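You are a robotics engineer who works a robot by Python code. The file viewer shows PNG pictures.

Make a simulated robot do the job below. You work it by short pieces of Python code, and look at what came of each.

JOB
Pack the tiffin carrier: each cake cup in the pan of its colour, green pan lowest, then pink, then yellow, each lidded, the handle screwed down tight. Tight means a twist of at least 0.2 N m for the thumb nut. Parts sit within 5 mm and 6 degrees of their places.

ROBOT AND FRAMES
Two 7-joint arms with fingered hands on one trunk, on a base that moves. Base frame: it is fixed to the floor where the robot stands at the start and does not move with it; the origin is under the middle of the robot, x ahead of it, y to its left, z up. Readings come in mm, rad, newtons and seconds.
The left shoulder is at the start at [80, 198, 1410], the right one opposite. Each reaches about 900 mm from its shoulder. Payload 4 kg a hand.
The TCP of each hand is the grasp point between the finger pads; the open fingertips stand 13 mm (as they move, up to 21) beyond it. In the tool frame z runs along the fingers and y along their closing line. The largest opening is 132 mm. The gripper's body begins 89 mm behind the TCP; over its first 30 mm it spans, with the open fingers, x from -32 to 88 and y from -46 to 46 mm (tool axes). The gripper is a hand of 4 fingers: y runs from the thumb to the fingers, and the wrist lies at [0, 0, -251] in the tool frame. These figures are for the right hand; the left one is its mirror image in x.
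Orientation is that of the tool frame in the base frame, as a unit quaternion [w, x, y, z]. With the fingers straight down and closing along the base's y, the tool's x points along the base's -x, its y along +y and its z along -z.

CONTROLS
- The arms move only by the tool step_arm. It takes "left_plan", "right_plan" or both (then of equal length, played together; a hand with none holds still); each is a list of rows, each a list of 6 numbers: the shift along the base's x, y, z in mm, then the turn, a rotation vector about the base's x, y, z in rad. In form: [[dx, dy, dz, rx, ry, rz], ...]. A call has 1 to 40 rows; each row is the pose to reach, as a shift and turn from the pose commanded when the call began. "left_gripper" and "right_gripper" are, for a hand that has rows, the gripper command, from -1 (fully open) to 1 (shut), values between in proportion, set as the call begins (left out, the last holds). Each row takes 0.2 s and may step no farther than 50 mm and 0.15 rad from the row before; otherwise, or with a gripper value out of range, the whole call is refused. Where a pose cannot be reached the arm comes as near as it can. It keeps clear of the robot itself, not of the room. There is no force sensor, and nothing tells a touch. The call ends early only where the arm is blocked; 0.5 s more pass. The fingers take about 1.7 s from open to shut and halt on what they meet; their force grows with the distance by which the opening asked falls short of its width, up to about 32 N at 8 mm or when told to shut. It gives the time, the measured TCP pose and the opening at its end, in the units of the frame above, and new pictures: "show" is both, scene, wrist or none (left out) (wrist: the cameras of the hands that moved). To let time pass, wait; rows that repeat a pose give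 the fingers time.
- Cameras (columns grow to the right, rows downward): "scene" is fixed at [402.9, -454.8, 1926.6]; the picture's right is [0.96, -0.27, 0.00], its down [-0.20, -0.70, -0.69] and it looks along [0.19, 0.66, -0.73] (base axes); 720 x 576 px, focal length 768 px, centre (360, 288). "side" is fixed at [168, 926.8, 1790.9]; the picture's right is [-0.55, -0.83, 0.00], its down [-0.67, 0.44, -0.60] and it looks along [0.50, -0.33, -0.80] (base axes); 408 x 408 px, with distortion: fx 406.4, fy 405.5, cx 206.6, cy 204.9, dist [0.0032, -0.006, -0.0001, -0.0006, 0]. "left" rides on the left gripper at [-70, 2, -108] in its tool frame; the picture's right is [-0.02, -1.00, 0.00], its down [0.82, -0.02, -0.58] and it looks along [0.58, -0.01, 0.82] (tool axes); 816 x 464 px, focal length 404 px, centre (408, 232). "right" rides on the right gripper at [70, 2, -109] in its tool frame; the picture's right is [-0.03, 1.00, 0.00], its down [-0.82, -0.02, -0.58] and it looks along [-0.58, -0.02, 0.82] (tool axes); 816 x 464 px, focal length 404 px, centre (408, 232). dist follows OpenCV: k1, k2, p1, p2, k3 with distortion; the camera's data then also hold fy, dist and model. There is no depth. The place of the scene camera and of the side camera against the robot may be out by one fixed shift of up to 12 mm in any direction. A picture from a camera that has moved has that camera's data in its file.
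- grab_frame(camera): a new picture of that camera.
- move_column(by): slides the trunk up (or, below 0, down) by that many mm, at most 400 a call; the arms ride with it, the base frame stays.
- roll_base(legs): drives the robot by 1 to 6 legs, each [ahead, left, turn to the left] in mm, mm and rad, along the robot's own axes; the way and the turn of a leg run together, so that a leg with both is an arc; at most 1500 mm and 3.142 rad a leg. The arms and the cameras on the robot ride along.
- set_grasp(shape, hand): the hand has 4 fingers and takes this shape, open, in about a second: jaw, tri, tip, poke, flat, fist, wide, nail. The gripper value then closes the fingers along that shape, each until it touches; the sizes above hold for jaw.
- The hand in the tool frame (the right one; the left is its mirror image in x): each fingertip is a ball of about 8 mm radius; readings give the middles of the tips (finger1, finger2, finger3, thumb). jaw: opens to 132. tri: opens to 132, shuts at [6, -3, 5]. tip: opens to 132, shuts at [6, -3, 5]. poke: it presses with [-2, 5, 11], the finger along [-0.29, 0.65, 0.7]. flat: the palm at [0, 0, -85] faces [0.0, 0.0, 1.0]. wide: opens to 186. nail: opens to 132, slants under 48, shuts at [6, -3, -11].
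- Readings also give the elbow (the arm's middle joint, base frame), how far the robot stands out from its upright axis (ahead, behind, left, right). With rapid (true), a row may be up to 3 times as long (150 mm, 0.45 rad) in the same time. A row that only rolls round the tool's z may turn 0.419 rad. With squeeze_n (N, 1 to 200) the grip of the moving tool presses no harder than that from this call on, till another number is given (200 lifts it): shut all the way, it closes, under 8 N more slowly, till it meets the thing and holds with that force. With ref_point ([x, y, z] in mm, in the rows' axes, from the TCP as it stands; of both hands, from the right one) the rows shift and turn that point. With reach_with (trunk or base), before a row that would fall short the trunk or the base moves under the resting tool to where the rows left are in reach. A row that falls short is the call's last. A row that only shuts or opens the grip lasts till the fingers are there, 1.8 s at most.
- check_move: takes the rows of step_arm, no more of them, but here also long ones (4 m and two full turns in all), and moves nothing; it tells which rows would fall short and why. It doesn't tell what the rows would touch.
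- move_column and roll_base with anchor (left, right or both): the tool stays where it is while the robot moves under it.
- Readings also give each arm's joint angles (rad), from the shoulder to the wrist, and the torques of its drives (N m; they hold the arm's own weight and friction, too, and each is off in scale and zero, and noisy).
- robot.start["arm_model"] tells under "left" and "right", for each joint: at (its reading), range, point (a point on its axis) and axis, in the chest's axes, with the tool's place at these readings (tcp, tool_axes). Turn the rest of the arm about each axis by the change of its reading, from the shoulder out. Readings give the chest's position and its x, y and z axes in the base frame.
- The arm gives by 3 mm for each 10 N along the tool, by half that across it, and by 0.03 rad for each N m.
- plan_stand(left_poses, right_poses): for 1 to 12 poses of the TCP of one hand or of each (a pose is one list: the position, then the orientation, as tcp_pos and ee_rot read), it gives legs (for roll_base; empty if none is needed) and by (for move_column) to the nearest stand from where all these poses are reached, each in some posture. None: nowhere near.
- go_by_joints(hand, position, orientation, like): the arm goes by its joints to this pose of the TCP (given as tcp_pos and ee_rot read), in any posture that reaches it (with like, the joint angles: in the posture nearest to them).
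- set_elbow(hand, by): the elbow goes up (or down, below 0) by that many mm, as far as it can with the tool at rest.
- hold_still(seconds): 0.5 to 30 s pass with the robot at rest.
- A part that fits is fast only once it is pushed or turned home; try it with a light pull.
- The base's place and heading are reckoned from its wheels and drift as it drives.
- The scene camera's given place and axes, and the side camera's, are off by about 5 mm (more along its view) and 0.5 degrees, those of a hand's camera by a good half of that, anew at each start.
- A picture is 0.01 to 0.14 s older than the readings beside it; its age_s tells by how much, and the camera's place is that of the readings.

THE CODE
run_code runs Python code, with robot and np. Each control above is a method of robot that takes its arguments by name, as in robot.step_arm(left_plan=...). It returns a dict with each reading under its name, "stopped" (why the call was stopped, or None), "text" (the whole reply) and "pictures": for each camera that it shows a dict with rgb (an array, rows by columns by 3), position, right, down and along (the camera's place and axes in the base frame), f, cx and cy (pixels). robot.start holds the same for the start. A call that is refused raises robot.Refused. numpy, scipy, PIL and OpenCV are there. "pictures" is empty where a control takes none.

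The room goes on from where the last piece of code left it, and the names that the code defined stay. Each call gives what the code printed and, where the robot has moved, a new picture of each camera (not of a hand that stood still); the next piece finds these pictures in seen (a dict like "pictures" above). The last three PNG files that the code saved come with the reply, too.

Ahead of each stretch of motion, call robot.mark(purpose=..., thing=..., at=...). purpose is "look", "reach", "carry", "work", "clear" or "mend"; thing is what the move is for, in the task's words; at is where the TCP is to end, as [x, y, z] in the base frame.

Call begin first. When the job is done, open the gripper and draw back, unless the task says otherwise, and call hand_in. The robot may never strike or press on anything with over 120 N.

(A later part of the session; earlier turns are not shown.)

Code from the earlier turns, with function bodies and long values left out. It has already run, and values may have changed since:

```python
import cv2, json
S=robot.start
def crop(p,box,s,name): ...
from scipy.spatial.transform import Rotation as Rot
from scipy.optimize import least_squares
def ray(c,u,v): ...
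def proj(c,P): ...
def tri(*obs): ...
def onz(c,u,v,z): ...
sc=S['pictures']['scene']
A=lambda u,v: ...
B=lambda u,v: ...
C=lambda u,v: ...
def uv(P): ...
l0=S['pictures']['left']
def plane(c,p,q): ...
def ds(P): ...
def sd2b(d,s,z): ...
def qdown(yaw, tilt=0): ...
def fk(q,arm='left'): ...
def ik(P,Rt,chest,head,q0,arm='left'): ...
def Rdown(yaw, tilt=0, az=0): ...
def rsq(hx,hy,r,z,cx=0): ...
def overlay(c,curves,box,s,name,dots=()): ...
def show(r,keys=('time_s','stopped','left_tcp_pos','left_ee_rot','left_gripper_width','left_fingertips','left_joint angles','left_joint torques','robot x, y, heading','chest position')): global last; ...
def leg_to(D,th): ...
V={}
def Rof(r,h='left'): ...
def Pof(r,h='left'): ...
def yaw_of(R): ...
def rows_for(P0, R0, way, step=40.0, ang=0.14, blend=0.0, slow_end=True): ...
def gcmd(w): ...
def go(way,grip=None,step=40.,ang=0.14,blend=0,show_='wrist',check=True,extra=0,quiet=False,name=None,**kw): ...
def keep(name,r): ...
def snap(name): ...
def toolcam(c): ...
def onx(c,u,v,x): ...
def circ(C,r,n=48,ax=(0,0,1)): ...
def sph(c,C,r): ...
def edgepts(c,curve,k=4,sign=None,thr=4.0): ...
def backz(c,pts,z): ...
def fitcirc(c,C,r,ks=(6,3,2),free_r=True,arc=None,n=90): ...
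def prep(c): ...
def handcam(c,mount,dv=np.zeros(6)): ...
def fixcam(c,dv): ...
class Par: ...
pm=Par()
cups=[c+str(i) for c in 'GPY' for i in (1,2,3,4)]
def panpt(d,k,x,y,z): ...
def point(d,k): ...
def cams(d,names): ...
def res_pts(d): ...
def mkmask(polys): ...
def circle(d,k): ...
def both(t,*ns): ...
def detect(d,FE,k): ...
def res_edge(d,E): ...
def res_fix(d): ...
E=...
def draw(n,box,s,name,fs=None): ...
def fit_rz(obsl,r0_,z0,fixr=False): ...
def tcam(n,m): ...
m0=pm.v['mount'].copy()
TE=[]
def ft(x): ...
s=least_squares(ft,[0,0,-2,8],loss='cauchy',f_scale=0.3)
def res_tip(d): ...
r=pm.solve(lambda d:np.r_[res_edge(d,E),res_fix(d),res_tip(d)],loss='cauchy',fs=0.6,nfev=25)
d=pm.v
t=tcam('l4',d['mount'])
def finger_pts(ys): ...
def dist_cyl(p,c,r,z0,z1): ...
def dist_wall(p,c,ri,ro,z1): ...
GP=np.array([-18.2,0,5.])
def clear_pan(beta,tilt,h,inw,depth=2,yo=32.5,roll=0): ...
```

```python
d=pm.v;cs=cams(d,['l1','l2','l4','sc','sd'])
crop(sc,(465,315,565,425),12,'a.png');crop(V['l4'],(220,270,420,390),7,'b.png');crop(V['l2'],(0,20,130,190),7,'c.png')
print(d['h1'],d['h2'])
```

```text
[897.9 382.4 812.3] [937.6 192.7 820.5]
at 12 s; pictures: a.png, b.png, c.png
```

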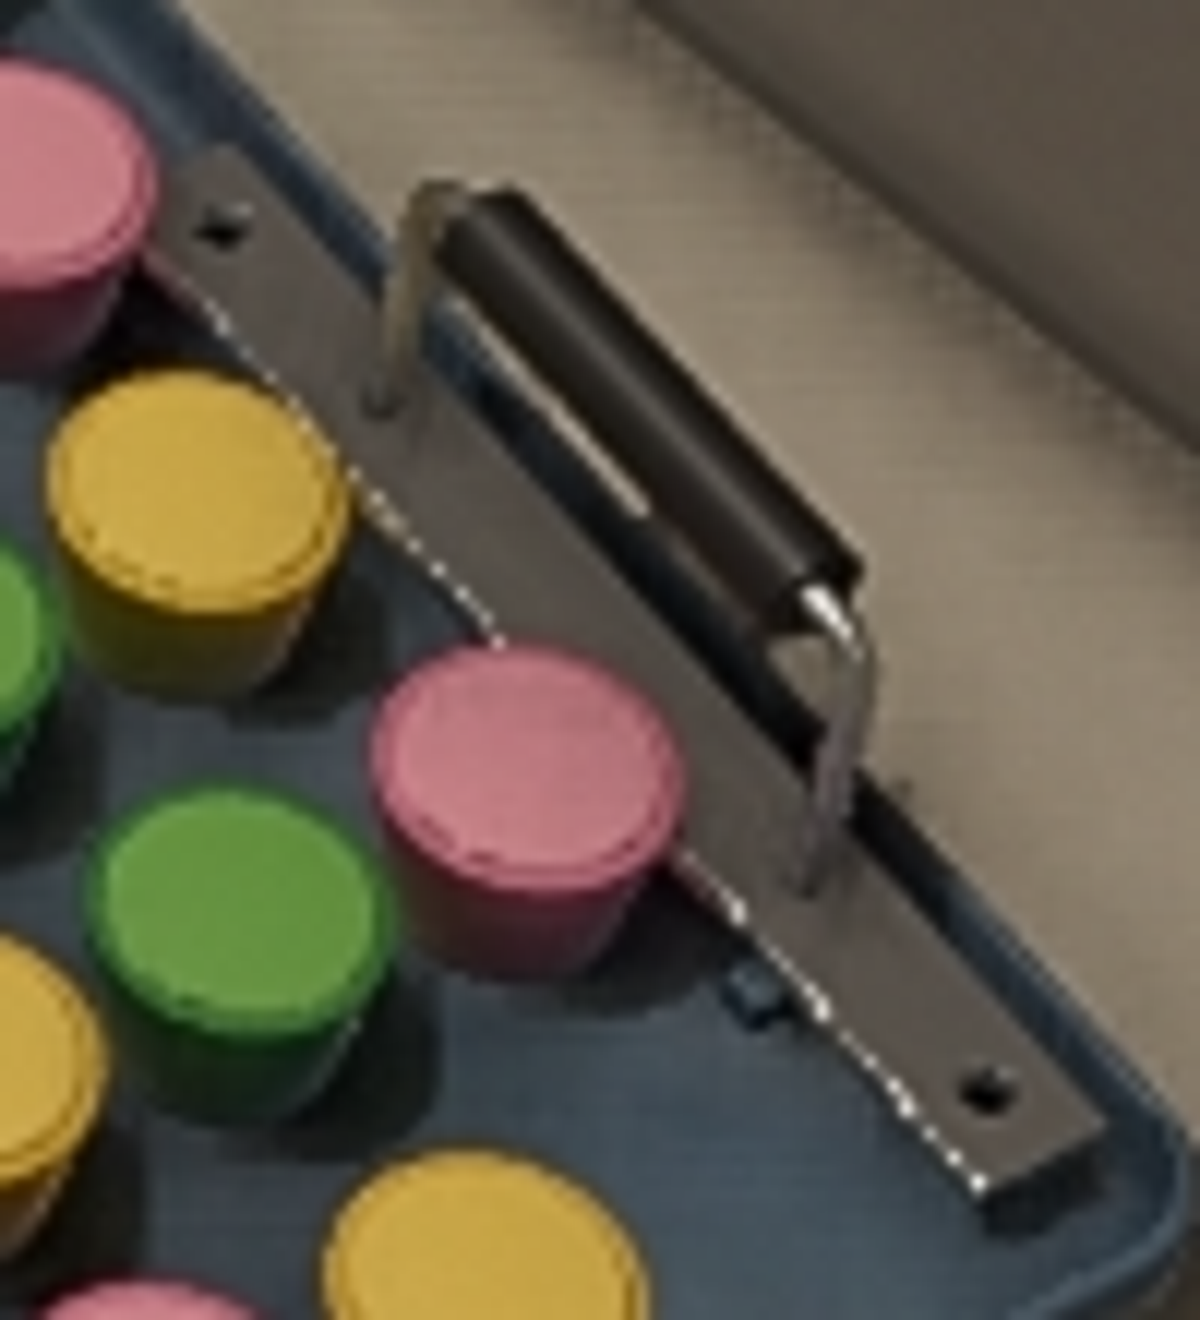

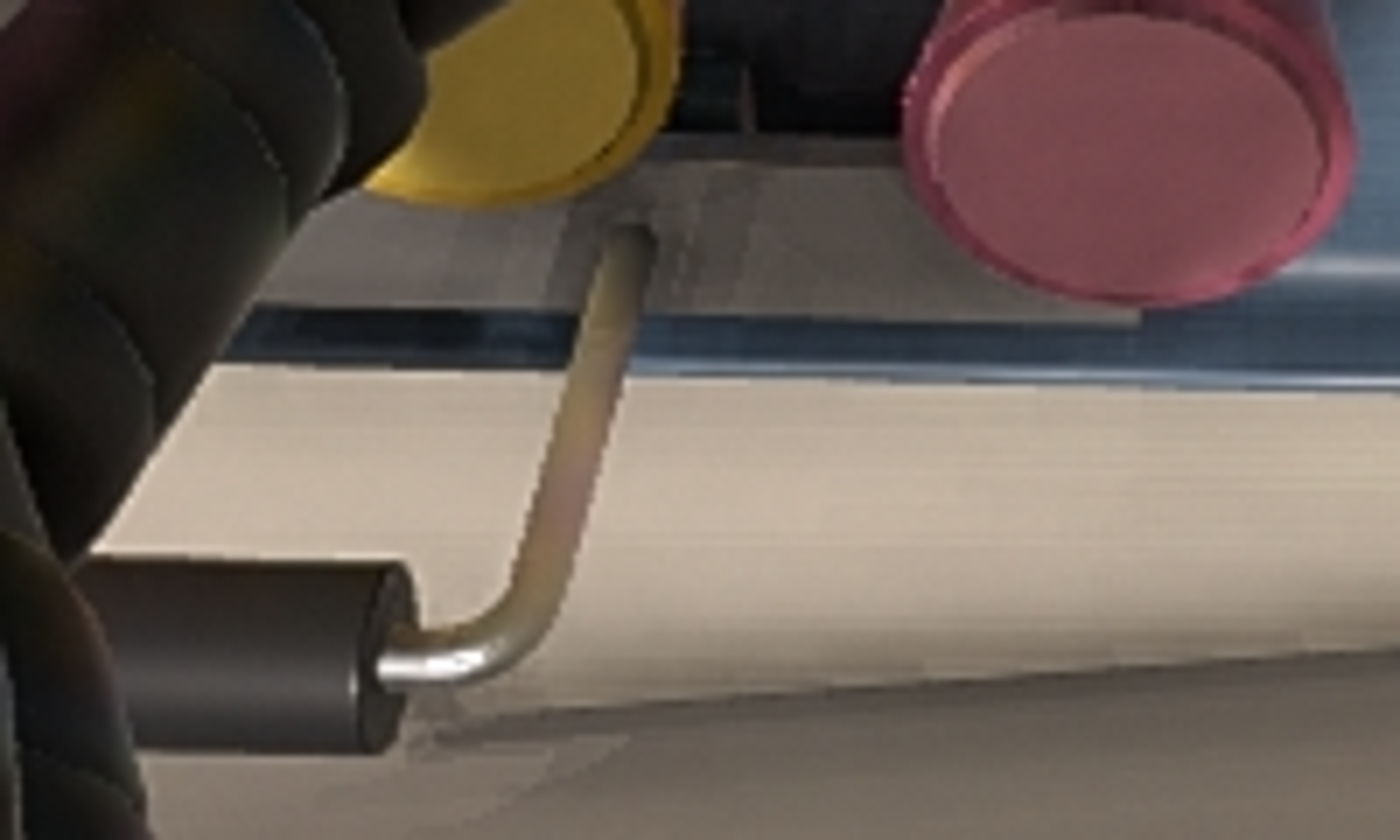

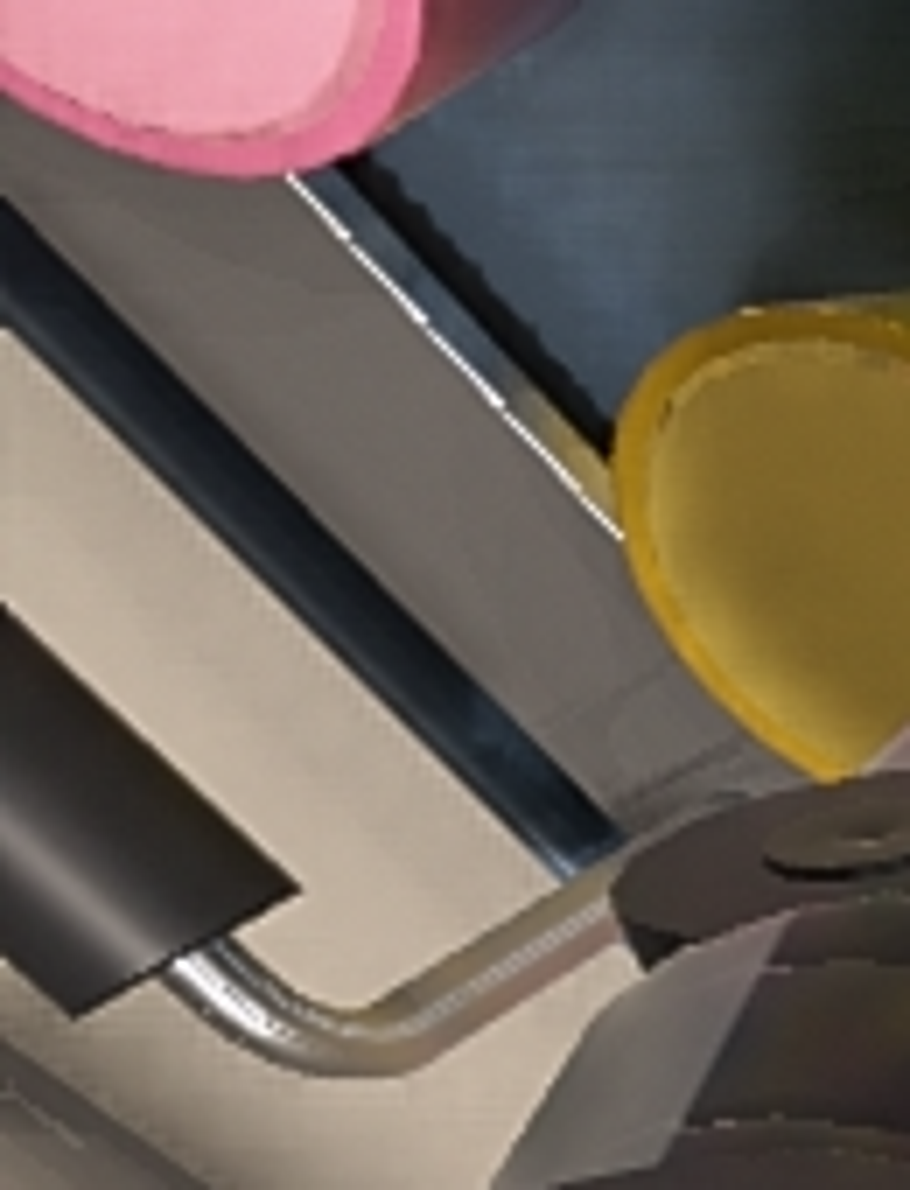

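```python
Sx=lambda u,v:(cs['sc'],465+u/12,315+v/12)
L4=lambda u,v:(cs['l4'],220+u/7,270+v/7)
L2=lambda u,v:(cs['l2'],u/7,20+v/7)
post=tri(Sx(378,405),L4(630,240));print('post foot',post)
ge=tri(Sx(475,222),L4(388,657),L2(188,952));print('grip end',ge)
print('corner',tri(Sx(232,145),L4(1141,324)))
zb=post[0][2]
for n,p in [('h1',Sx(226,226)),('h2',Sx(988,1092)),('post2',Sx(806,880)),('c1',Sx(985,1190)),('c2',Sx(1103,1125))]: print(n,onz(*p,zb))
print('grip end2',onz(*Sx(812,597),ge[0][2]))
print('grip dia',np.linalg.norm(ray(*L4(388,562))[1]-ray(*L4(388,752))[1])*np.linalg.norm(ge[0]-cs['l4']['position']))
print('bar width',onz(*L4(750,166),zb),onz(*L4(750,316),zb))
```

```text
post foot (array([904.3, 336.3, 818.8]), array([0.1, 0.1]))
grip end (array([906.9, 324.8, 873.9]), array([0.6, 0.5, 0.5]))
corner (array([904.4, 393.8, 816.5]), array([0.2, 0.2]))
h1 [895.8 376.5 818.8]
h2 [938.5 193.5 818.8]
post2 [929.3 235.5 818.8]
c1 [930.6 178.2 818.8]
c2 [952.  183.7 818.8]
grip end2 [925.4 246.8 873.9]
grip dia 17.05537424849699
bar width [889.5 347.3 818.8] [912.6 350.8 818.8]
at 12 s; pictures: none, as the robot has not moved
```

```python
d=pm.v
ZT=805.5;ZC=835.5;ZF=808.5;ZRIM=856.4
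CUP={k:d[k].copy() for k in cups}
PAN={k:d['pan'+k].copy() for k in 'gyp'}
H1=np.array([895.8,376.5]);H2=np.array([938.5,193.5]);HM=(H1+H2)/2;HD=(H1-H2)/np.linalg.norm(H1-H2)
def dseg(p,a,b):
    a=np.array(a,float);b=np.array(b,float);t=np.clip((p-a)@(b-a)/((b-a)@(b-a)),0,1);return np.linalg.norm(p-a-t[:,None]*(b-a),axis=1)
def static_clear(p,r):
    D=[dseg(p,np.r_[HM+52*HD,874],np.r_[HM-52*HD,874])-9]
    for s_ in(1,-1): D.append(dseg(p,np.r_[HM+s_*52*HD,818],np.r_[HM+s_*52*HD,874])-3)
    D.append(dseg(p,np.r_[H1,807],np.r_[H2,807])-13)
    for k in('nut1','nut2'): D.append(dist_cyl(p,d[k],14,800,821))
    D.append(dist_cyl(p,d['lid'],77,800,846))
    for k in 'gyp':
        D.append(dist_cyl(p,PAN[k][:2],76,800,ZRIM));D.append(dist_cyl(p,point(d,k+'_far')[:2],11,800,847))
    return (np.min(D,0)-r).min()
def pick_clear(k,yaw,tilt):
    F=finger_pts([34]*4);R=Rdown(yaw,tilt,yaw);p=(F[:,:3]-GP)@R.T+np.r_[CUP[k],ZC-2.5]
    ps=np.concatenate([p+[0,0,z] for z in(0,10,20,30,40,50)]);r=np.tile(F[:,3],6)
    return static_clear(ps,r),{j:(dist_cyl(ps,CUP[j],22.5,800,ZC)-r).min() for j in cups if j!=k}
def tcp_for(G,R): return np.array(G)-R@GP
chest=np.array(last['chest position']);head=-0.701
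qn=np.array(last['left_joint angles'])
sh=chest+Rot.from_euler('z',head).apply([78.5,196.3,0])
yaws=list(np.arange(13.4-135,13.4+166,15))
PC={}
for k in cups:
    for y in yaws:
        for tl in(0,12):
            sc_,nb=pick_clear(k,y,tl);R=Rdown(y,tl,y);wr=tcp_for(np.r_[CUP[k],ZC],R)-251*R[:,2]
            if sc_>5 and np.linalg.norm(wr-sh)<632: PC[k,y,tl]=frozenset(j for j in nb if nb[j]<3.5)
def ring_xy(pan,k,rad=43.2):
    a=PAN[pan][2]+np.radians(45+90*k);return PAN[pan][:2]+rad*np.array([np.cos(a),np.sin(a)])
ryaw=lambda pan,k:np.degrees(PAN[pan][2])+[-130,-40,50,140][k]
for pan in 'gyp':
    for k in range(4):
        for tl in(0,12):
            y=ryaw(pan,k);R=Rdown(y,tl,y);o=[]
            for z in(836,900):
                q0=qn.copy();q0[6]+=np.radians(y-14);q,e=ik(tcp_for(np.r_[ring_xy(pan,k),z],R),R,chest,head,q0);o.append(np.r_[q[5:],e])
            print(pan,k,tl,np.round(o,2).tolist())
```

```text
g 0 0 [[-2.86, -3.0, 27.24], [-2.86, -3.0, 8.25]]
g 0 12 [[-2.86, -3.0, 12.1], [-2.86, -3.0, 12.07]]
g 1 0 [[-2.39, -1.94, 0.0], [-2.85, -1.55, 0.0]]
g 1 12 [[-2.32, -2.1, 0.0], [-2.73, -1.74, 0.0]]
g 2 0 [[-2.38, -0.27, 0.0], [-2.84, 0.1, 0.0]]
g 2 12 [[-2.04, -0.41, 0.0], [-2.4, -0.21, 0.0]]
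g 3 0 [[-2.38, 1.35, 0.0], [-2.81, 1.71, 0.0]]
g 3 12 [[-2.58, 1.58, 0.0], [-2.86, 1.81, 0.0]]
y 0 0 [[-2.37, -2.95, 0.0], [-2.74, -2.65, 0.0]]
y 0 12 [[-2.62, -2.83, 0.0], [-2.86, -2.6, 0.0]]
y 1 0 [[-2.35, -1.4, 0.0], [-2.74, -1.09, 0.0]]
y 1 12 [[-2.09, -1.69, 0.0], [-2.44, -1.43, 0.0]]
y 2 0 [[-2.35, 0.31, 0.0], [-2.72, 0.6, 0.0]]
y 2 12 [[-2.19, 0.35, 0.0], [-2.55, 0.57, 0.0]]
y 3 0 [[-2.36, 1.88, 0.0], [-2.72, 2.17, 0.0]]
y 3 12 [[-2.68, 2.18, 0.0], [-2.86, 2.34, 0.0]]
p 0 0 [[-2.34, -2.46, 0.0], [-2.65, -2.22, 0.0]]
p 0 12 [[-2.41, -2.5, 0.0], [-2.69, -2.25, 0.0]]
p 1 0 [[-2.34, -0.83, 0.0], [-2.65, -0.59, 0.0]]
p 1 12 [[-2.0, -1.06, 0.0], [-2.32, -0.86, 0.0]]
p 2 0 [[-2.33, 0.83, 0.0], [-2.64, 1.06, 0.0]]
p 2 12 [[-2.36, 0.95, 0.0], [-2.68, 1.17, 0.0]]
p 3 0 [[-2.32, 2.33, 0.0], [-2.63, 2.56, 0.0]]
p 3 12 [[-2.6, 2.55, 0.0], [-2.81, 2.73, 0.0]]
at 12 s; pictures: none, as the robot has not moved
```

```python
def gp(side): return np.array([18.2*side,0,5.])
def pick_clear(k,yaw,tilt,side):
    F=finger_pts([34]*4);R=Rdown(yaw,tilt,yaw);p=(F[:,:3]-gp(side))@R.T+np.r_[CUP[k],ZC-2.5]
    ps=np.concatenate([p+[0,0,z] for z in(0,10,20,30,40,50)]);r=np.tile(F[:,3],6)
    return static_clear(ps,r),{j:(dist_cyl(ps,CUP[j],22.5,800,ZC)-r).min() for j in cups if j!=k}
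PC={}
for k in cups:
    for y in yaws:
        for tl,side in((0,-1),(12,-1),(0,1)):
            sc_,nb=pick_clear(k,y,tl,side);R=Rdown(y,tl,y);wr=np.r_[CUP[k],ZC]-R@gp(side)-251*R[:,2]
            if sc_>5 and np.linalg.norm(wr-sh)<630: PC.setdefault((k,tl,side),[]).append((y,frozenset(j for j in nb if nb[j]<4)))
def ring_opts(pan,done):
    if len(done)==0: ks=[0,2] if pan in'gy' else [0,1,2,3]
    elif len(done)==1: ks=[(done[0]+2)%4]
    else: ks=[k for k in range(4) if k not in done]
    for k in ks:
        tl=12 if len(done)>=2 else 0
        if k==0 and pan in 'gy': yield k,0,1,np.degrees(PAN[pan][2])+45
        else: yield k,tl,-1,ryaw(pan,k)
beam=[(0,frozenset(cups),{'g':(),'y':(),'p':()},np.array([745,365.]),14.,[])]
tm=lambda a,b,y1,y2:max(np.linalg.norm(a-b)/40,abs(y1-y2)/8)+0.01*abs(y1-y2)
for it in range(12):
    nx={}
    for cst,rem,done,pos,yw,seq in beam:
        for k in rem:
            pan=k[0].lower()
            for rk,tl,side,ry in ring_opts(pan,done[pan]):
                rp=ring_xy(pan,rk)
                o=[(tm(pos,CUP[k],yw,y)+tm(CUP[k],rp,y,ry),y) for y,bl in PC.get((k,tl,side),[]) if not(bl&rem)]
                if not o: continue
                c_,y=min(o)
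                if it==0 and side==1: c_+=50
                dn=dict(done);dn[pan]=done[pan]+(rk,);key=(rem-{k},pan,rk,tuple(frozenset(dn[p]) for p in'gyp'))
                if key not in nx or nx[key][0]>cst+c_: nx[key]=(cst+c_,rem-{k},dn,rp,ry,seq+[(k,round(y,1),tl,side,rk,round(ry,1))])
    beam=sorted(nx.values(),key=lambda b:b[0])[:1500]
print(beam[0][0]);SEQ=beam[0][5]
for s_ in SEQ: print(s_)
```

```text
Traceback (most recent call last):
  File "code22", line 37, in <module>
    print(beam[0][0]);SEQ=beam[0][5]
          ~~~~^^^
IndexError: list index out of range
at 12 s; pictures: none, as the robot has not moved
```

```python
print(sh,it)
for k in cups:
    print(k,round(np.linalg.norm(np.r_[CUP[k],ZC+256]-sh)))
    for key in((k,0,-1),(k,12,-1),(k,0,1)):
        print('   ',key[1:],[(round(y),''.join(sorted(b))) for y,b in PC.get(key,[]) if len(b)<=2])
```

```text
[ 336.7  300.  1358. ] 11
G1 611
    (0, -1) [(-92, ''), (-47, 'P1'), (-32, 'P1'), (-17, ''), (-2, 'P1'), (13, ''), (28, ''), (133, '')]
    (12, -1) [(-92, ''), (-47, 'P1'), (-32, 'P1'), (-17, ''), (-2, 'P1'), (13, ''), (28, ''), (43, ''), (133, '')]
    (0, 1) [(-47, ''), (88, ''), (133, 'P1'), (148, 'P1'), (163, ''), (178, 'P1')]
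G2 503
    (0, -1) [(-62, 'P2Y1'), (-47, 'P2Y1'), (-32, 'P2Y1'), (13, 'G3P2'), (28, 'Y1'), (163, ''), (178, 'P2')]
    (12, -1) [(-62, 'P2Y1'), (-47, 'P2Y1'), (-32, 'P2Y1'), (13, 'G3P2'), (28, 'Y1'), (43, 'Y1'), (58, 'Y1'), (163, ''), (178, 'P2')]
    (0, 1) [(-17, 'P2'), (-2, 'P2'), (118, 'P2Y1'), (133, 'P2Y1'), (148, 'P2Y1')]
G3 546
    (0, -1) [(-122, 'G4P2'), (-32, 'G4Y2'), (-17, 'G4Y2'), (13, 'G4Y1'), (58, 'Y1Y2'), (148, 'P2Y1')]
    (12, -1) [(-122, 'G4P2'), (-32, 'G4Y2'), (-17, 'G4Y2'), (13, 'G4Y1'), (58, 'Y1Y2'), (148, 'P2Y1')]
    (0, 1) [(-122, 'Y1Y2'), (-32, 'P2Y1'), (58, 'G4P2'), (148, 'G4Y2')]
G4 572
    (0, -1) [(-122, 'Y3Y4'), (-92, 'P3Y3'), (-77, 'P3Y3'), (-32, 'P3Y4'), (-17, 'P3Y4'), (-2, 'P3Y4'), (58, 'G3P3'), (148, 'G3Y3'), (163, 'G3Y3'), (178, 'G3Y3')]
    (12, -1) [(-122, 'Y3Y4'), (-92, 'P3Y3'), (-77, 'P3Y3'), (-32, 'P3Y4'), (-17, 'P3Y4'), (-2, 'P3Y4'), (58, 'G3P3'), (148, 'G3Y3'), (163, 'G3Y3'), (178, 'G3Y3')]
    (0, 1) [(-122, 'G3P3'), (-32, 'G3Y3'), (-17, 'G3Y3'), (13, 'G3Y4'), (58, 'Y3Y4'), (88, 'P3Y3'), (103, 'P3Y3'), (148, 'P3Y4'), (163, 'P3Y4'), (178, 'P3Y4')]
P1 593
    (0, -1) [(-122, 'Y1Y2'), (-62, 'Y1Y2'), (-47, 'Y1Y2'), (-32, 'Y2'), (73, 'Y1'), (103, 'Y1'), (118, 'G1Y1'), (133, 'G1Y1'), (148, 'G1Y1')]
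    (12, -1) [(-62, 'Y1Y2'), (-47, 'Y1Y2'), (-32, 'Y2'), (73, 'Y1'), (88, 'Y1'), (103, 'Y1'), (118, 'G1Y1'), (133, 'G1Y1'), (148, 'G1Y1'), (163, 'Y1')]
    (0, 1) [(-107, 'Y1'), (-77, 'Y1'), (-62, 'G1Y1'), (-47, 'G1Y1'), (-32, 'G1Y1'), (13, 'Y2'), (118, 'Y1Y2'), (133, 'Y1Y2'), (148, 'Y2')]
P2 503
    (0, -1) [(-122, 'Y3'), (-107, 'G3Y3'), (-92, 'G3Y3'), (-77, 'G3'), (-62, 'G3'), (-47, 'G3Y3'), (-32, 'G3Y3'), (-17, 'G3Y3'), (13, 'G2Y3'), (58, 'G2G3'), (73, 'G2G3'), (88, 'G3'), (103, 'G3'), (118, 'G2G3'), (133, 'G2G3'), (148, 'G2'), (163, 'G2'), (178, 'G2')]
    (12, -1) [(-122, 'Y3'), (-107, 'G3Y3'), (-92, 'G3Y3'), (-77, 'G3'), (-62, 'G3'), (-47, 'G3Y3'), (-32, 'G3Y3'), (-17, 'G3Y3'), (13, 'G2Y3'), (58, 'G2G3'), (73, 'G2G3'), (88, 'G3'), (103, 'G3'), (118, 'G2G3'), (133, 'G2G3'), (148, 'G2'), (163, 'G2'), (178, 'G2')]
    (0, 1) [(-122, 'G2G3'), (-107, 'G2G3'), (-92, 'G3'), (-77, 'G3'), (-62, 'G2G3'), (-47, 'G2G3'), (-32, 'G2'), (-17, 'G2'), (-2, 'G2'), (13, 'G2Y3'), (28, 'Y3'), (43, 'Y3'), (58, 'Y3'), (73, 'G3Y3'), (88, 'G3Y3'), (103, 'G3'), (118, 'G3'), (133, 'G3Y3'), (148, 'G3Y3')]
P3 616
    (0, -1) []
    (12, -1) []
    (0, 1) [(13, 'Y2'), (28, 'G4Y2')]
P4 548
    (0, -1) [(-122, 'Y4'), (-107, 'Y4'), (-92, 'Y4'), (-77, 'Y4'), (-62, 'Y4'), (-47, 'Y4'), (-32, 'Y4'), (-17, 'Y4'), (-2, 'Y3Y4'), (13, 'Y3Y4'), (28, 'Y3Y4'), (43, 'Y3Y4'), (58, 'Y3Y4'), (118, 'Y3Y4'), (133, 'Y3Y4'), (148, 'Y3'), (163, 'Y3')]
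    (12, -1) [(-107, 'Y4'), (-92, 'Y4'), (-77, 'Y4'), (-62, 'Y4'), (-47, 'Y4'), (-32, 'Y4'), (-17, 'Y4'), (-2, 'Y3Y4'), (13, 'Y3'), (28, 'Y3Y4'), (43, 'Y3Y4'), (58, 'Y3Y4'), (73, 'Y3Y4'), (118, 'Y3Y4'), (133, 'Y3Y4'), (148, 'Y3'), (163, 'Y3')]
    (0, 1) [(-122, 'Y3Y4'), (-62, 'Y3Y4'), (-47, 'Y3Y4'), (-32, 'Y3'), (-17, 'Y3'), (28, ''), (43, ''), (58, 'Y4'), (73, 'Y4'), (88, 'Y4'), (103, 'Y4'), (118, 'Y4'), (133, 'Y4'), (148, 'Y4'), (163, 'Y3Y4'), (178, 'Y3Y4')]
Y1 548
    (0, -1) [(-122, 'G2G3'), (-32, 'G3P1'), (13, 'G3Y2'), (28, 'P1'), (58, 'P1'), (73, 'G2P1'), (88, 'G2P1'), (103, 'G2P1'), (133, 'G2P1'), (148, 'G2'), (163, 'G2'), (178, 'G2G3')]
    (12, -1) [(-122, 'G2G3'), (-32, 'G3P1'), (13, 'G3Y2'), (28, 'P1'), (43, 'P1'), (58, 'P1'), (73, 'G2P1'), (88, 'G2P1'), (103, 'G2P1'), (118, 'G2P1'), (133, 'G2P1'), (148, 'G2'), (163, 'G2'), (178, 'G2G3')]
    (0, 1) [(-122, 'P1'), (-107, 'G2P1'), (-92, 'G2P1'), (-77, 'G2P1'), (-47, 'G2P1'), (-32, 'G2'), (-17, 'G2G3'), (-2, 'G2G3'), (13, 'G3'), (28, 'G2G3'), (43, 'G2G3'), (58, 'G2G3'), (148, 'G3P1')]
Y2 591
    (0, -1) [(148, 'G3P1')]
    (12, -1) []
    (0, 1) [(-32, 'G3P1')]
Y3 530
    (0, -1) [(-32, 'G4P4'), (-17, 'G4P4'), (58, 'G4P2'), (73, 'G4P2'), (88, 'G4P2')]
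    (12, -1) [(-32, 'G4P4'), (-17, 'G4P4'), (58, 'G4P2'), (73, 'G4P2'), (88, 'G4P2')]
    (0, 1) [(-122, 'G4P2'), (-107, 'G4P2'), (-92, 'G4P2'), (13, 'P2P4'), (28, 'P2P4'), (148, 'G4P4'), (163, 'G4P4')]
Y4 591
    (0, -1) [(-122, 'P4'), (-107, 'P4'), (-92, 'P4'), (-77, 'P4'), (-62, 'P4'), (-47, 'P4'), (-32, ''), (-17, ''), (-2, ''), (13, ''), (28, 'G4'), (43, 'G4'), (58, 'G4P4'), (88, 'P4Y3'), (103, 'P4Y3'), (118, 'G4P4'), (133, 'G4P4'), (148, 'G4P4'), (163, 'G4P4')]
    (12, -1) [(-122, 'P4'), (-107, 'P4'), (-92, 'P4'), (-77, 'P4'), (-62, 'P4'), (-47, 'P4'), (-32, ''), (-17, ''), (-2, ''), (13, ''), (28, 'G4'), (43, 'G4'), (58, 'G4P4'), (73, 'G4P4'), (88, 'P4Y3'), (103, 'P4'), (118, 'G4P4'), (133, 'G4P4'), (148, 'G4P4'), (163, 'G4P4')]
    (0, 1) [(-122, 'G4P4'), (-92, 'P4Y3'), (-77, 'P4Y3'), (-62, 'G4P4'), (-47, 'G4P4'), (-32, 'G4P4'), (-17, 'G4P4'), (13, 'G4P4'), (28, 'P4'), (43, 'P4'), (58, 'P4'), (73, 'P4'), (88, 'P4'), (103, 'P4'), (118, 'P4'), (133, 'P4'), (148, ''), (163, ''), (178, 'G4')]
at 12 s; pictures: none, as the robot has not moved
```

```python
yaws=list(np.arange(13.4-135,13.4+158,7.5))
PC={}
for k in cups:
    for y in yaws:
        for tl,side in((0,-1),(12,-1),(0,1)):
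            sc_,nb=pick_clear(k,y,tl,side);R=Rdown(y,tl,y);wr=np.r_[CUP[k],ZC]-R@gp(side)-251*R[:,2]
            if sc_>5 and np.linalg.norm(wr-sh)<630: PC.setdefault((k,tl,side),[]).append((y,frozenset(j for j in nb if nb[j]<3.8)))
def ring_opts(pan,done):
    if len(done)==0: ks=[0,2] if pan in'gy' else [0,1,2,3]
    elif len(done)==1: ks=[(done[0]+2)%4]
    else: ks=[k for k in range(4) if k not in done]
    for k in ks:
        tl=12 if len(done)>=2 else 0
        if tl==0: yield k,0,1,np.degrees(PAN[pan][2])+[45,135,-135,-45][k]
        if not(k==0 and pan in 'gy'): yield k,tl,-1,ryaw(pan,k)
beam=[(0,frozenset(cups),{'g':(),'y':(),'p':()},np.array([745,365.]),14.,[])]
for it in range(12):
    nx={}
    for cst,rem,done,pos,yw,seq in beam:
        for k in rem:
            pan=k[0].lower()
            for rk,tl,side,ry in ring_opts(pan,done[pan]):
                if side==1 and rk==2: continue
                rp=ring_xy(pan,rk)
                o=[(tm(pos,CUP[k],yw,y)+tm(CUP[k],rp,y,ry),y) for y,bl in PC.get((k,tl,side),[]) if not(bl&rem)]
                if not o: continue
                c_,y=min(o)
                if side==1: c_+=50 if it==0 else 12
                if k=='P3': c_-=40
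                if k=='Y2': c_-=20
                dn=dict(done);dn[pan]=done[pan]+(rk,);key=(rem-{k},pan,rk,side,tuple(frozenset(dn[p]) for p in'gyp'))
                if key not in nx or nx[key][0]>cst+c_: nx[key]=(cst+c_,rem-{k},dn,rp,ry,seq+[(k,round(float(y),1),tl,side,rk,round(float(ry),1))])
    beam=sorted(nx.values(),key=lambda b:b[0])[:5000];print(it,len(nx),end='; ')
print(beam[0][0]);SEQ=beam[0][5]
for s_ in SEQ: print(s_)
```

```text
0 13; 1 102; 2 340; 3 435; 4 345; 5 297; 6 268; 7 288; 8 320; 9 144; 10 20; 11 0; Traceback (most recent call last):
  File "code24", line 35, in <module>
    print(beam[0][0]);SEQ=beam[0][5]
          ~~~~^^^
IndexError: list index out of range
at 12 s; pictures: none, as the robot has not moved
```

```python
for k in('P3','Y2','P1'):
    for tl,side in((0,-1),(12,-1),(0,1)):
        o=[]
        for y in np.arange(13.4-180,13.4+181,15):
            sc_,nb=pick_clear(k,y,tl,side);R=Rdown(y,tl,y);wr=np.r_[CUP[k],ZC]-R@gp(side)-251*R[:,2]
            if sc_>3: o.append((round(y),round(sc_),round(np.linalg.norm(wr-sh)),''.join(j for j in nb if nb[j]<3.5)))
        print(k,tl,side,o)
```

```text
P3 0 -1 [(-167, 15, 601, 'Y2'), (-152, 7, 603, 'G4Y2'), (193, 15, 601, 'Y2')]
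P3 12 -1 [(-167, 6, 648, 'Y2'), (193, 6, 648, 'Y2')]
P3 0 1 [(13, 15, 601, 'Y2'), (28, 7, 603, 'G4Y2')]
Y2 0 -1 [(-167, 27, 575, 'G4P1P3Y1'), (-152, 15, 577, 'G3G4P3'), (-137, 5, 579, 'G3G4P3'), (148, 8, 578, 'G3P1'), (163, 17, 576, 'G3P1Y1'), (178, 23, 575, 'G3P1Y1'), (193, 27, 575, 'G4P1P3Y1')]
Y2 12 -1 [(-167, 16, 623, 'G4P1P3Y1'), (-152, 6, 620, 'G3G4P3'), (163, 14, 622, 'G3P1Y1'), (178, 23, 624, 'G3P1Y1'), (193, 16, 623, 'G4P1P3Y1')]
Y2 0 1 [(-32, 8, 578, 'G3P1'), (-17, 17, 576, 'G3P1Y1'), (-2, 23, 575, 'G3P1Y1'), (13, 27, 575, 'G4P1P3Y1'), (28, 14, 577, 'G3G4P3')]
P1 0 -1 [(-167, 12, 577, 'Y2'), (-152, 8, 578, 'Y1Y2'), (-137, 3, 580, 'Y1Y2'), (-122, 6, 583, 'Y1Y2'), (-77, 3, 595, 'Y1'), (-62, 7, 599, 'Y1Y2'), (-47, 9, 603, 'Y1Y2'), (-32, 13, 606, 'Y2'), (-17, 3, 608, 'Y2'), (28, 4, 609, 'G1'), (58, 4, 604, 'G1'), (73, 5, 601, 'Y1'), (88, 5, 597, 'Y1'), (103, 9, 593, 'Y1'), (118, 14, 588, 'G1Y1'), (133, 20, 585, 'G1Y1'), (148, 10, 581, 'G1Y1'), (163, 5, 579, 'Y1'), (178, 5, 578, 'G1Y1Y2'), (193, 12, 577, 'Y2')]
P1 12 -1 [(-167, 8, 626, 'Y2'), (-137, 5, 621, 'Y1Y2'), (-77, 5, 593, 'Y1'), (-62, 14, 585, 'Y1Y2'), (-47, 16, 577, 'Y1Y2'), (-32, 16, 571, 'Y2'), (-17, 4, 566, 'Y2'), (73, 5, 582, 'Y1'), (88, 6, 589, 'Y1'), (103, 9, 598, 'Y1'), (118, 14, 606, 'G1Y1'), (133, 20, 613, 'G1Y1'), (148, 16, 619, 'G1Y1'), (163, 12, 623, 'Y1'), (178, 12, 626, 'G1Y1Y2'), (193, 8, 626, 'Y2')]
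P1 0 1 [(-152, 4, 609, 'G1'), (-122, 4, 604, 'G1'), (-107, 5, 601, 'Y1'), (-92, 5, 597, 'Y1'), (-77, 9, 593, 'Y1'), (-62, 14, 588, 'G1Y1'), (-47, 20, 585, 'G1Y1'), (-32, 10, 581, 'G1Y1'), (-17, 5, 579, 'Y1Y2'), (-2, 5, 578, 'G1Y1Y2'), (13, 12, 577, 'Y2'), (28, 4, 578, 'Y1Y2'), (58, 4, 583, 'Y1Y2'), (103, 3, 595, 'Y1'), (118, 7, 599, 'Y1Y2'), (133, 9, 603, 'Y1Y2'), (148, 13, 606, 'Y2'), (163, 3, 608, 'Y2')]
at 12 s; pictures: none, as the robot has not moved
```

```python
PC={}
for k in cups:
    for y in yaws:
        for tl,side in((0,-1),(12,-1),(0,1)):
            sc_,nb=pick_clear(k,y,tl,side);R=Rdown(y,tl,y);wr=np.r_[CUP[k],ZC]-R@gp(side)-251*R[:,2]
            if sc_>5 and np.linalg.norm(wr-sh)<630: PC.setdefault((k,tl,side),[]).append((y,[(j,nb[j]) for j in nb if nb[j]<5]))
beam=[(0,frozenset(cups),{'g':(),'y':(),'p':()},np.array([745,365.]),14.,[])]
for it in range(12):
    nx={}
    for cst,rem,done,pos,yw,seq in beam:
        for k in rem:
            pan=k[0].lower()
            for rk,tl,side,ry in ring_opts(pan,done[pan]):
                if side==1 and rk==2: continue
                rp=ring_xy(pan,rk);o=[]
                for y,bl in PC.get((k,tl,side),[]):
                    cl=min([v for j,v in bl if j in rem]+[5])
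                    if cl>1: o.append((tm(pos,CUP[k],yw,y)+tm(CUP[k],rp,y,ry)+1.5*(5-cl)**2,y,cl))
                if not o: continue
                c_,y,cl=min(o)
                if side==1: c_+=50 if it==0 else 12
                if k=='P3': c_-=40
                if k=='Y2': c_-=20
                dn=dict(done);dn[pan]=done[pan]+(rk,);key=(rem-{k},pan,rk,side,tuple(frozenset(dn[p]) for p in'gyp'))
                if key not in nx or nx[key][0]>cst+c_: nx[key]=(cst+c_,rem-{k},dn,rp,ry,seq+[(k,round(float(y),1),tl,side,rk,round(float(ry),1),round(float(cl),1))])
    beam=sorted(nx.values(),key=lambda b:b[0])[:3000];print(it,len(nx),end='; ')
print(beam[0][0]);SEQ=beam[0][5]
for s_ in SEQ: print(s_)
```

```text
0 20; 1 183; 2 641; 3 978; 4 1772; 5 2696; 6 3477; 7 3768; 8 2726; 9 1111; 10 176; 11 8; 183.51721180066025
('G1', 20.9, 0, -1, 2, 63.4, 5.0)
('G2', -24.1, 0, 1, 0, 58.4, 5.0)
('Y1', 148.4, 0, -1, 2, 63.4, 5.0)
('P1', 65.9, 0, -1, 2, 63.4, 5.0)
('G3', 5.9, 12, -1, 1, -26.6, 2.4)
('Y2', -1.6, 0, 1, 0, 58.4, 5.0)
('P3', 13.4, 0, 1, 0, 58.4, 5.0)
('Y4', 20.9, 12, -1, 1, -26.6, 5.0)
('P2', -54.1, 12, -1, 1, -26.6, 5.0)
('G4', 20.9, 12, -1, 3, 153.4, 5.0)
('Y3', 88.4, 12, -1, 3, 153.4, 5.0)
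('P4', 155.9, 12, -1, 3, 153.4, 5.0)
at 12 s; pictures: none, as the robot has not moved
```

```python
MOUNT=pm.v['mount'].copy()
c_=handcam(V['l4'],MOUNT,pm.v['l4']);CP=c_['P'].copy();CR=c_['R'].copy()
HIST=[]
def go(way,grip=None,step=40.,ang=0.14,blend=0,check=True,extra=0,name=None,rows=None,**kw):
    global CP,CR
    if rows is None: rows=rows_for(CP,CR,way,step,ang,blend)
    rows=rows+[rows[-1]]*extra
    if check:
        c=robot.check_move(left_plan=rows)
        if not c['text'].startswith('every row'): raise RuntimeError(c['text'])
    a=dict(left_plan=rows,show='wrist',**kw)
    if grip is not None: a['left_gripper']=grip
    r=robot.step_arm(**a);show(r,())
    CP=CP+rows[-1][:3];CR=Rot.from_rotvec(rows[-1][3:]).as_matrix()@CR
    name=name or 'v%d'%len(HIST);keep(name,r);prep(V[name]);c=V[name];c['CP']=CP.copy();c['CR']=CR.copy();c['q']=np.array(r['left_joint angles']);c['w']=r['left_gripper_width'];c['tq']=np.array(r['left_joint torques']);V['now']=c
    eP=c['P0']-CP;eR=Rot.from_matrix(c['R0']@CR.T).as_rotvec();HIST.append(name)
    print(name,'t',r['time_s'],'n',len(rows),'cmd',np.round(CP,1),'err',np.round(eP,1),np.round(eR*1000,0),'w',r['left_gripper_width'],'q',np.round(c['q'],2).tolist(),'chest z',r['chest position'][2])
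    if r['stopped']: raise RuntimeError('STOPPED '+str(r['stopped'])+r['text'])
    return r
def hold(grip,n=1,**kw): return go(None,grip=grip,rows=[[0.]*6]*n,check=False,**kw)
def tips_mask(c,t):
    F=finger_pts(np.abs(c['tips'][:,1]));m=np.zeros((464,816),np.uint8)
    for x,y,z,r,j in F:
        if (np.array([x,y,z])-t['position'])@t['along']<25: continue
        cv2.fillPoly(m,[proj(t,sph(t,np.array([x,y,z]),r+1.8)).astype(np.int32)],1)
    m[428:]=1;return m
TC=tcam('l4',MOUNT)
def wcam(n='now'):
    c=V[n];w=handcam(c,MOUNT);w['mask']=tips_mask(c,TC);return w
_edgepts=edgepts
def edgepts(c,curve,k=4,sign=None,thr=4.0):
    e,i=_edgepts(c,curve,k,sign,thr)
    if 'mask' in c and len(e):
        ok=c['mask'][e[:,1].astype(int),e[:,0].astype(int)]==0;e,i=e[ok],i[ok]
    return e,i
k,y,tl,side,rk,ry,_=SEQ[0];R=Rdown(y,tl,y);G=np.r_[CUP[k],ZC-3]
robot.mark(purpose='reach',thing='green cake cup',at=list(G-R@gp(side)))
go([(G+[0,0,28]-R@gp(side),R)],grip=gcmd(52),name='g1h')
w=wcam();f=fitcirc(w,np.r_[CUP[k],ZC],22.45);print(f,'model',CUP[k]);print(V['now']['tips'])
overlay(w,[(circ(np.r_[CUP[k],ZC],22.45),(255,0,0))],(200,40,620,330),3,'a.png')
```

```text
g1h t 13.9 n 6 cmd [880.8 461.7 865.5] err [-1.2 -0.3  0.2] [1. 9. 2.] w 51.4 q [0.99, 0.74, 0.08, 0.78, 0.64, -1.96, -0.85] chest z 1357.4
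(array([863.4, 454.9, 835.5]), np.float64(22.44384889312234), np.float64(0.10508566483792414), np.float64(0.9111111111111111)) model [863.8 455.2]
[[-18.4  34.1   5.6]
 [ 18.9  33.8   4.6]
 [ 18.2 -33.5   5.9]
 [-18.  -34.2   4.4]]
at 14 s; pictures: scene, left, side, a.png
```

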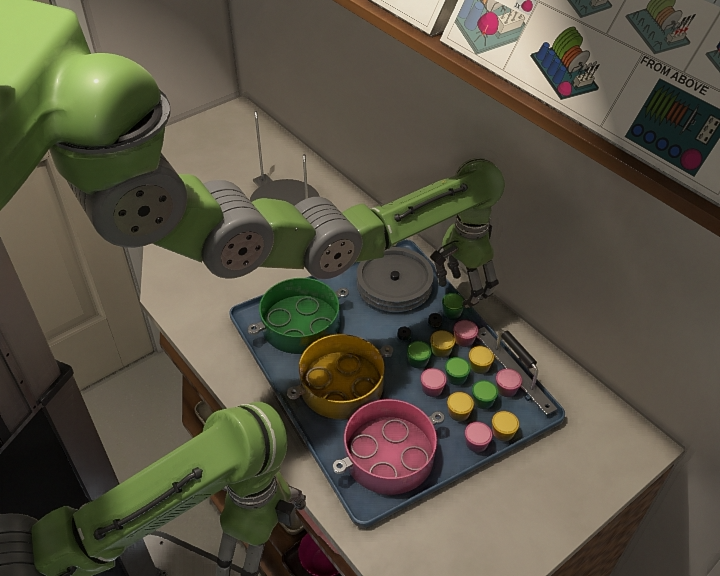

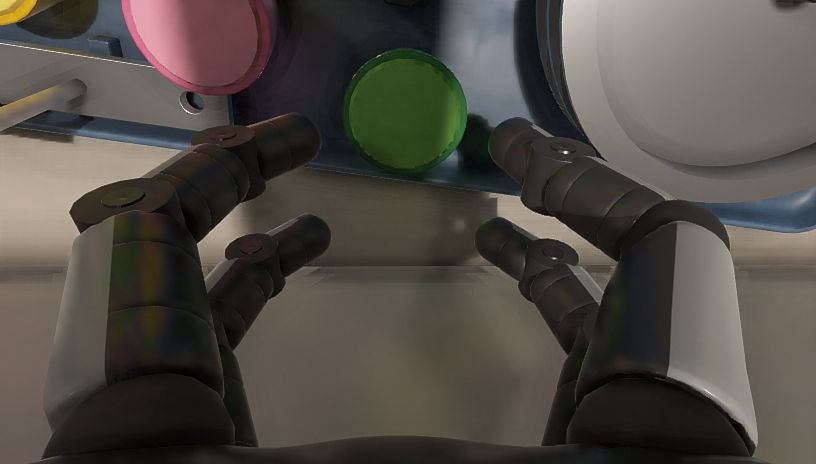

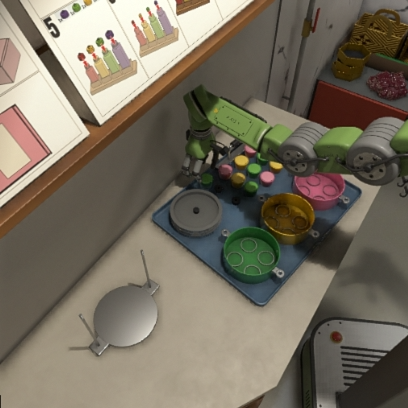

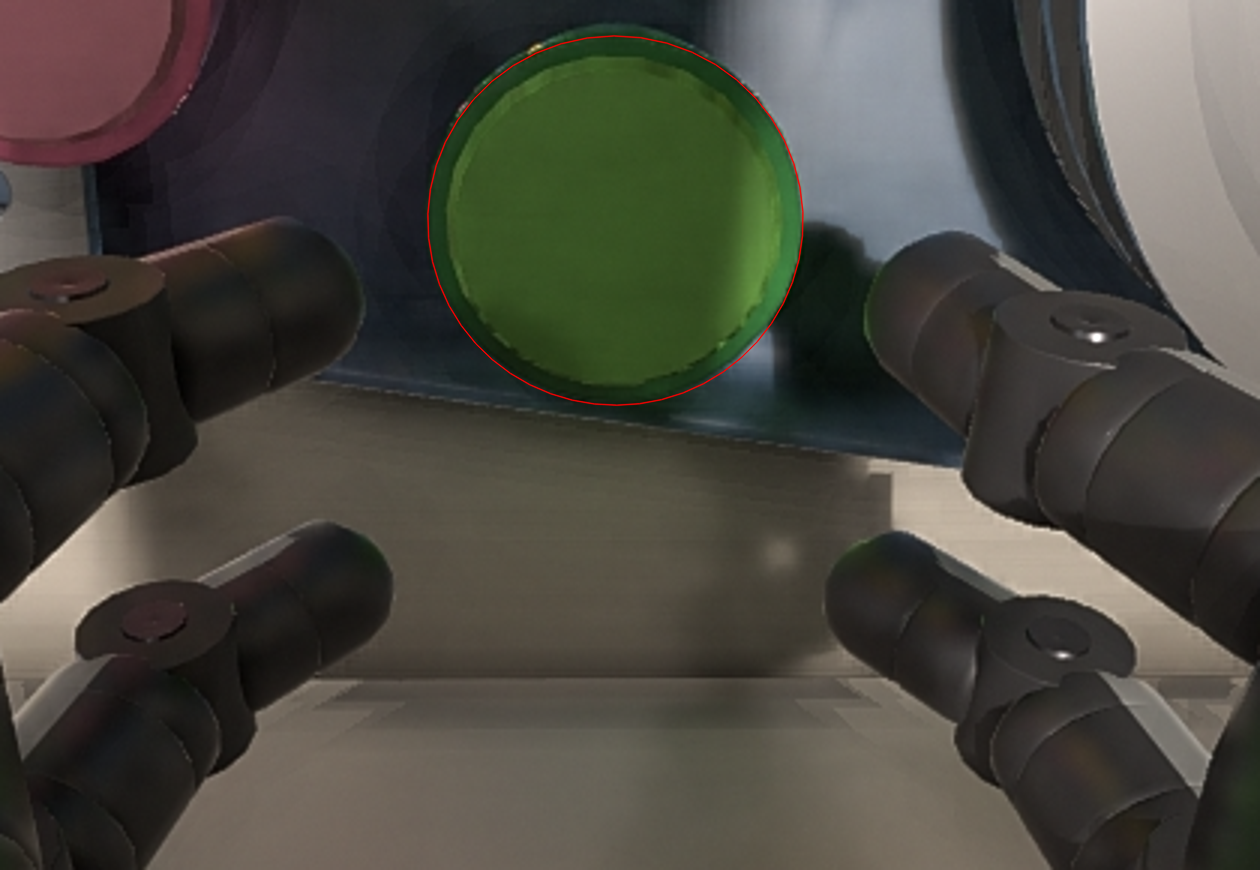

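```python
def cup_in_tool(side,tl=0,n='now',guess=None):
    # fit of the held cup's top circle in the tool frame; axis = world up
    c=V[n];w=wcam(n);C0=w['P']+w['R']@(gp(side) if guess is None else guess)+([0,0,3] if guess is None else 0)
    C,r,res,fr=fitcirc(w,C0,22.45,ks=(8,4,2))
    C=w['position']+(C-w['position'])*22.45/r
    return w['R'].T@(C-w['P']),res,fr,C
corr=np.r_[f[0][:2]-CUP[k],0]-(V['now']['P0']-CP)*[1,1,0]
go([(G+corr-R@gp(side),R)],step=15)
hold(gcmd(39),squeeze_n=8,name='g1c');print(V['now']['tips']);print(cup_in_tool(side))
```

```text
v1 t 14.7 n 3 cmd [881.7 461.7 837.5] err [1.4 1.3 0.4] [-1.  1.  2.] w 51.4 q [0.99, 0.8, 0.0, 0.69, 0.56, -1.8, -0.93] chest z 1357.4
g1c t 15.8 n 1 cmd [881.7 461.7 837.5] err [1.4 1.1 0.3] [-0. -1.  2.] w 35.8 q [0.99, 0.8, 0.0, 0.7, 0.56, -1.8, -0.93] chest z 1357.4
[[-17.8  28.    5.2]
 [ 18.2  15.7   1.9]
 [ 17.9 -15.8   2.2]
 [-17.4 -26.9   5.9]]
(array([-16.1,   0.5,   6.6]), np.float64(0.1529951616095051), np.float64(0.5777777777777777), array([868.2, 456.6, 831.2]))
at 16 s; pictures: scene, left, side
```

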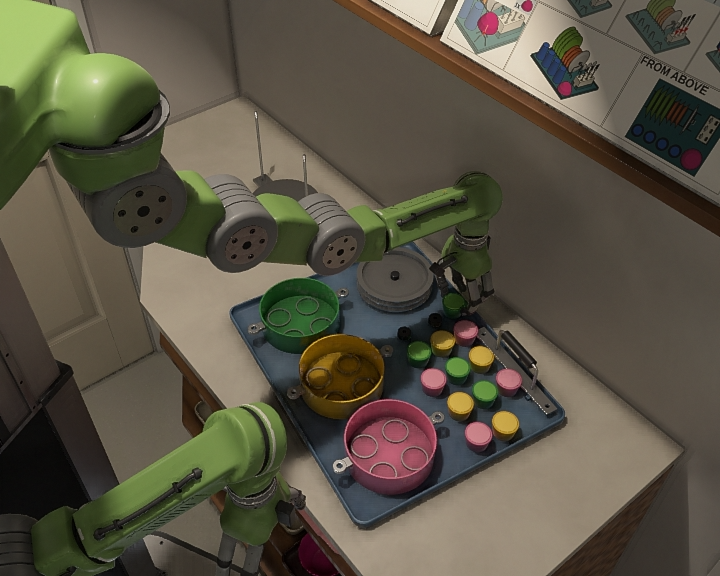

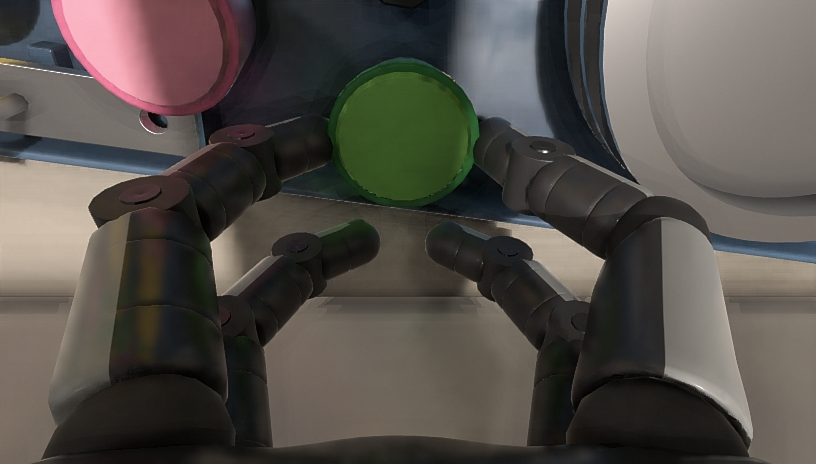

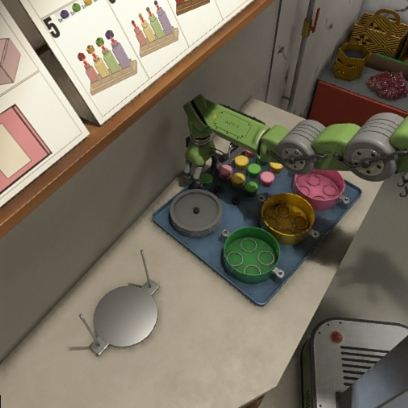

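```python
w=wcam();print(fitcirc(w,np.r_[CUP[k],ZC],22.45),fitcirc(w,np.r_[CUP[k],ZC+0.5],19.5,ks=(4,2)))
overlay(w,[(circ(np.r_[CUP[k],ZC],22.45),(255,0,0))]+[(sph(w,w['P']+w['R']@p,8),(0,255,255)) for p in V['now']['tips']],(240,30,570,290),4,'a.png')
print(last['text'])
```

```text
(array([863.5, 454.4, 835.5]), np.float64(21.6402022886878), np.float64(0.1584498101365135), np.float64(0.7)) (array([864.9, 455. , 836. ]), np.float64(20.13112957881661), np.float64(0.0610908043570646), np.float64(0.7777777777777778))
time_s: 15.8
left_tcp_pos: [883.1, 462.4, 838.1]
left_ee_rot: [0.0, 0.983, 0.182, 0.0]
left_gripper_width: 35.8
left_shape: tip
left_fingertips: [[-17.8, 28.0, 5.2], [18.2, 15.7, 1.9], [17.9, -15.8, 2.2], [-17.4, -26.9, 5.9]]
left_joint angles: [0.991, 0.799, 0.002, 0.695, 0.564, -1.799, -0.932]
left_joint torques: [0.12, 13.3, 13.17, 8.1, 0.05, -0.03, 0.02]
left_elbow: [591.7, 377.8, 1151.2]
right_tcp_pos: [410.2, 24.5, 940.9]
right_ee_rot: [-0.001, 0.344, 0.939, -0.001]
right_gripper_width: 131.8
right_shape: jaw
right_fingertips: [[18.3, 74.4, 5.3], [-17.3, 74.0, 4.8], [-18.5, -74.0, 5.4], [18.5, -74.0, 4.8]]
right_joint angles: [-0.78, -0.496, 1.066, 1.464, 1.932, 2.77, 1.141]
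right_joint torques: [-0.74, 6.22, 12.1, 5.35, -0.07, -0.02, 0.05]
right_elbow: [122.3, 3.2, 1089.6]
left joints allow a turn about the tool's z of: [1.92, -4.014]
trunk travel left (down, up): [-768.0, 72.0]
robot x, y, heading: [143.6, 200.5, -0.701]
stands out: [458.0, 275.0, 733.0, 335.0]
chest position: [151.4, 200.4, 1357.4]
chest axes: [[0.7635, -0.6458, -0.0016], [0.6458, 0.7635, -0.002], [0.0025, 0.0005, 1.0]]
at 16 s; pictures: a.png
```

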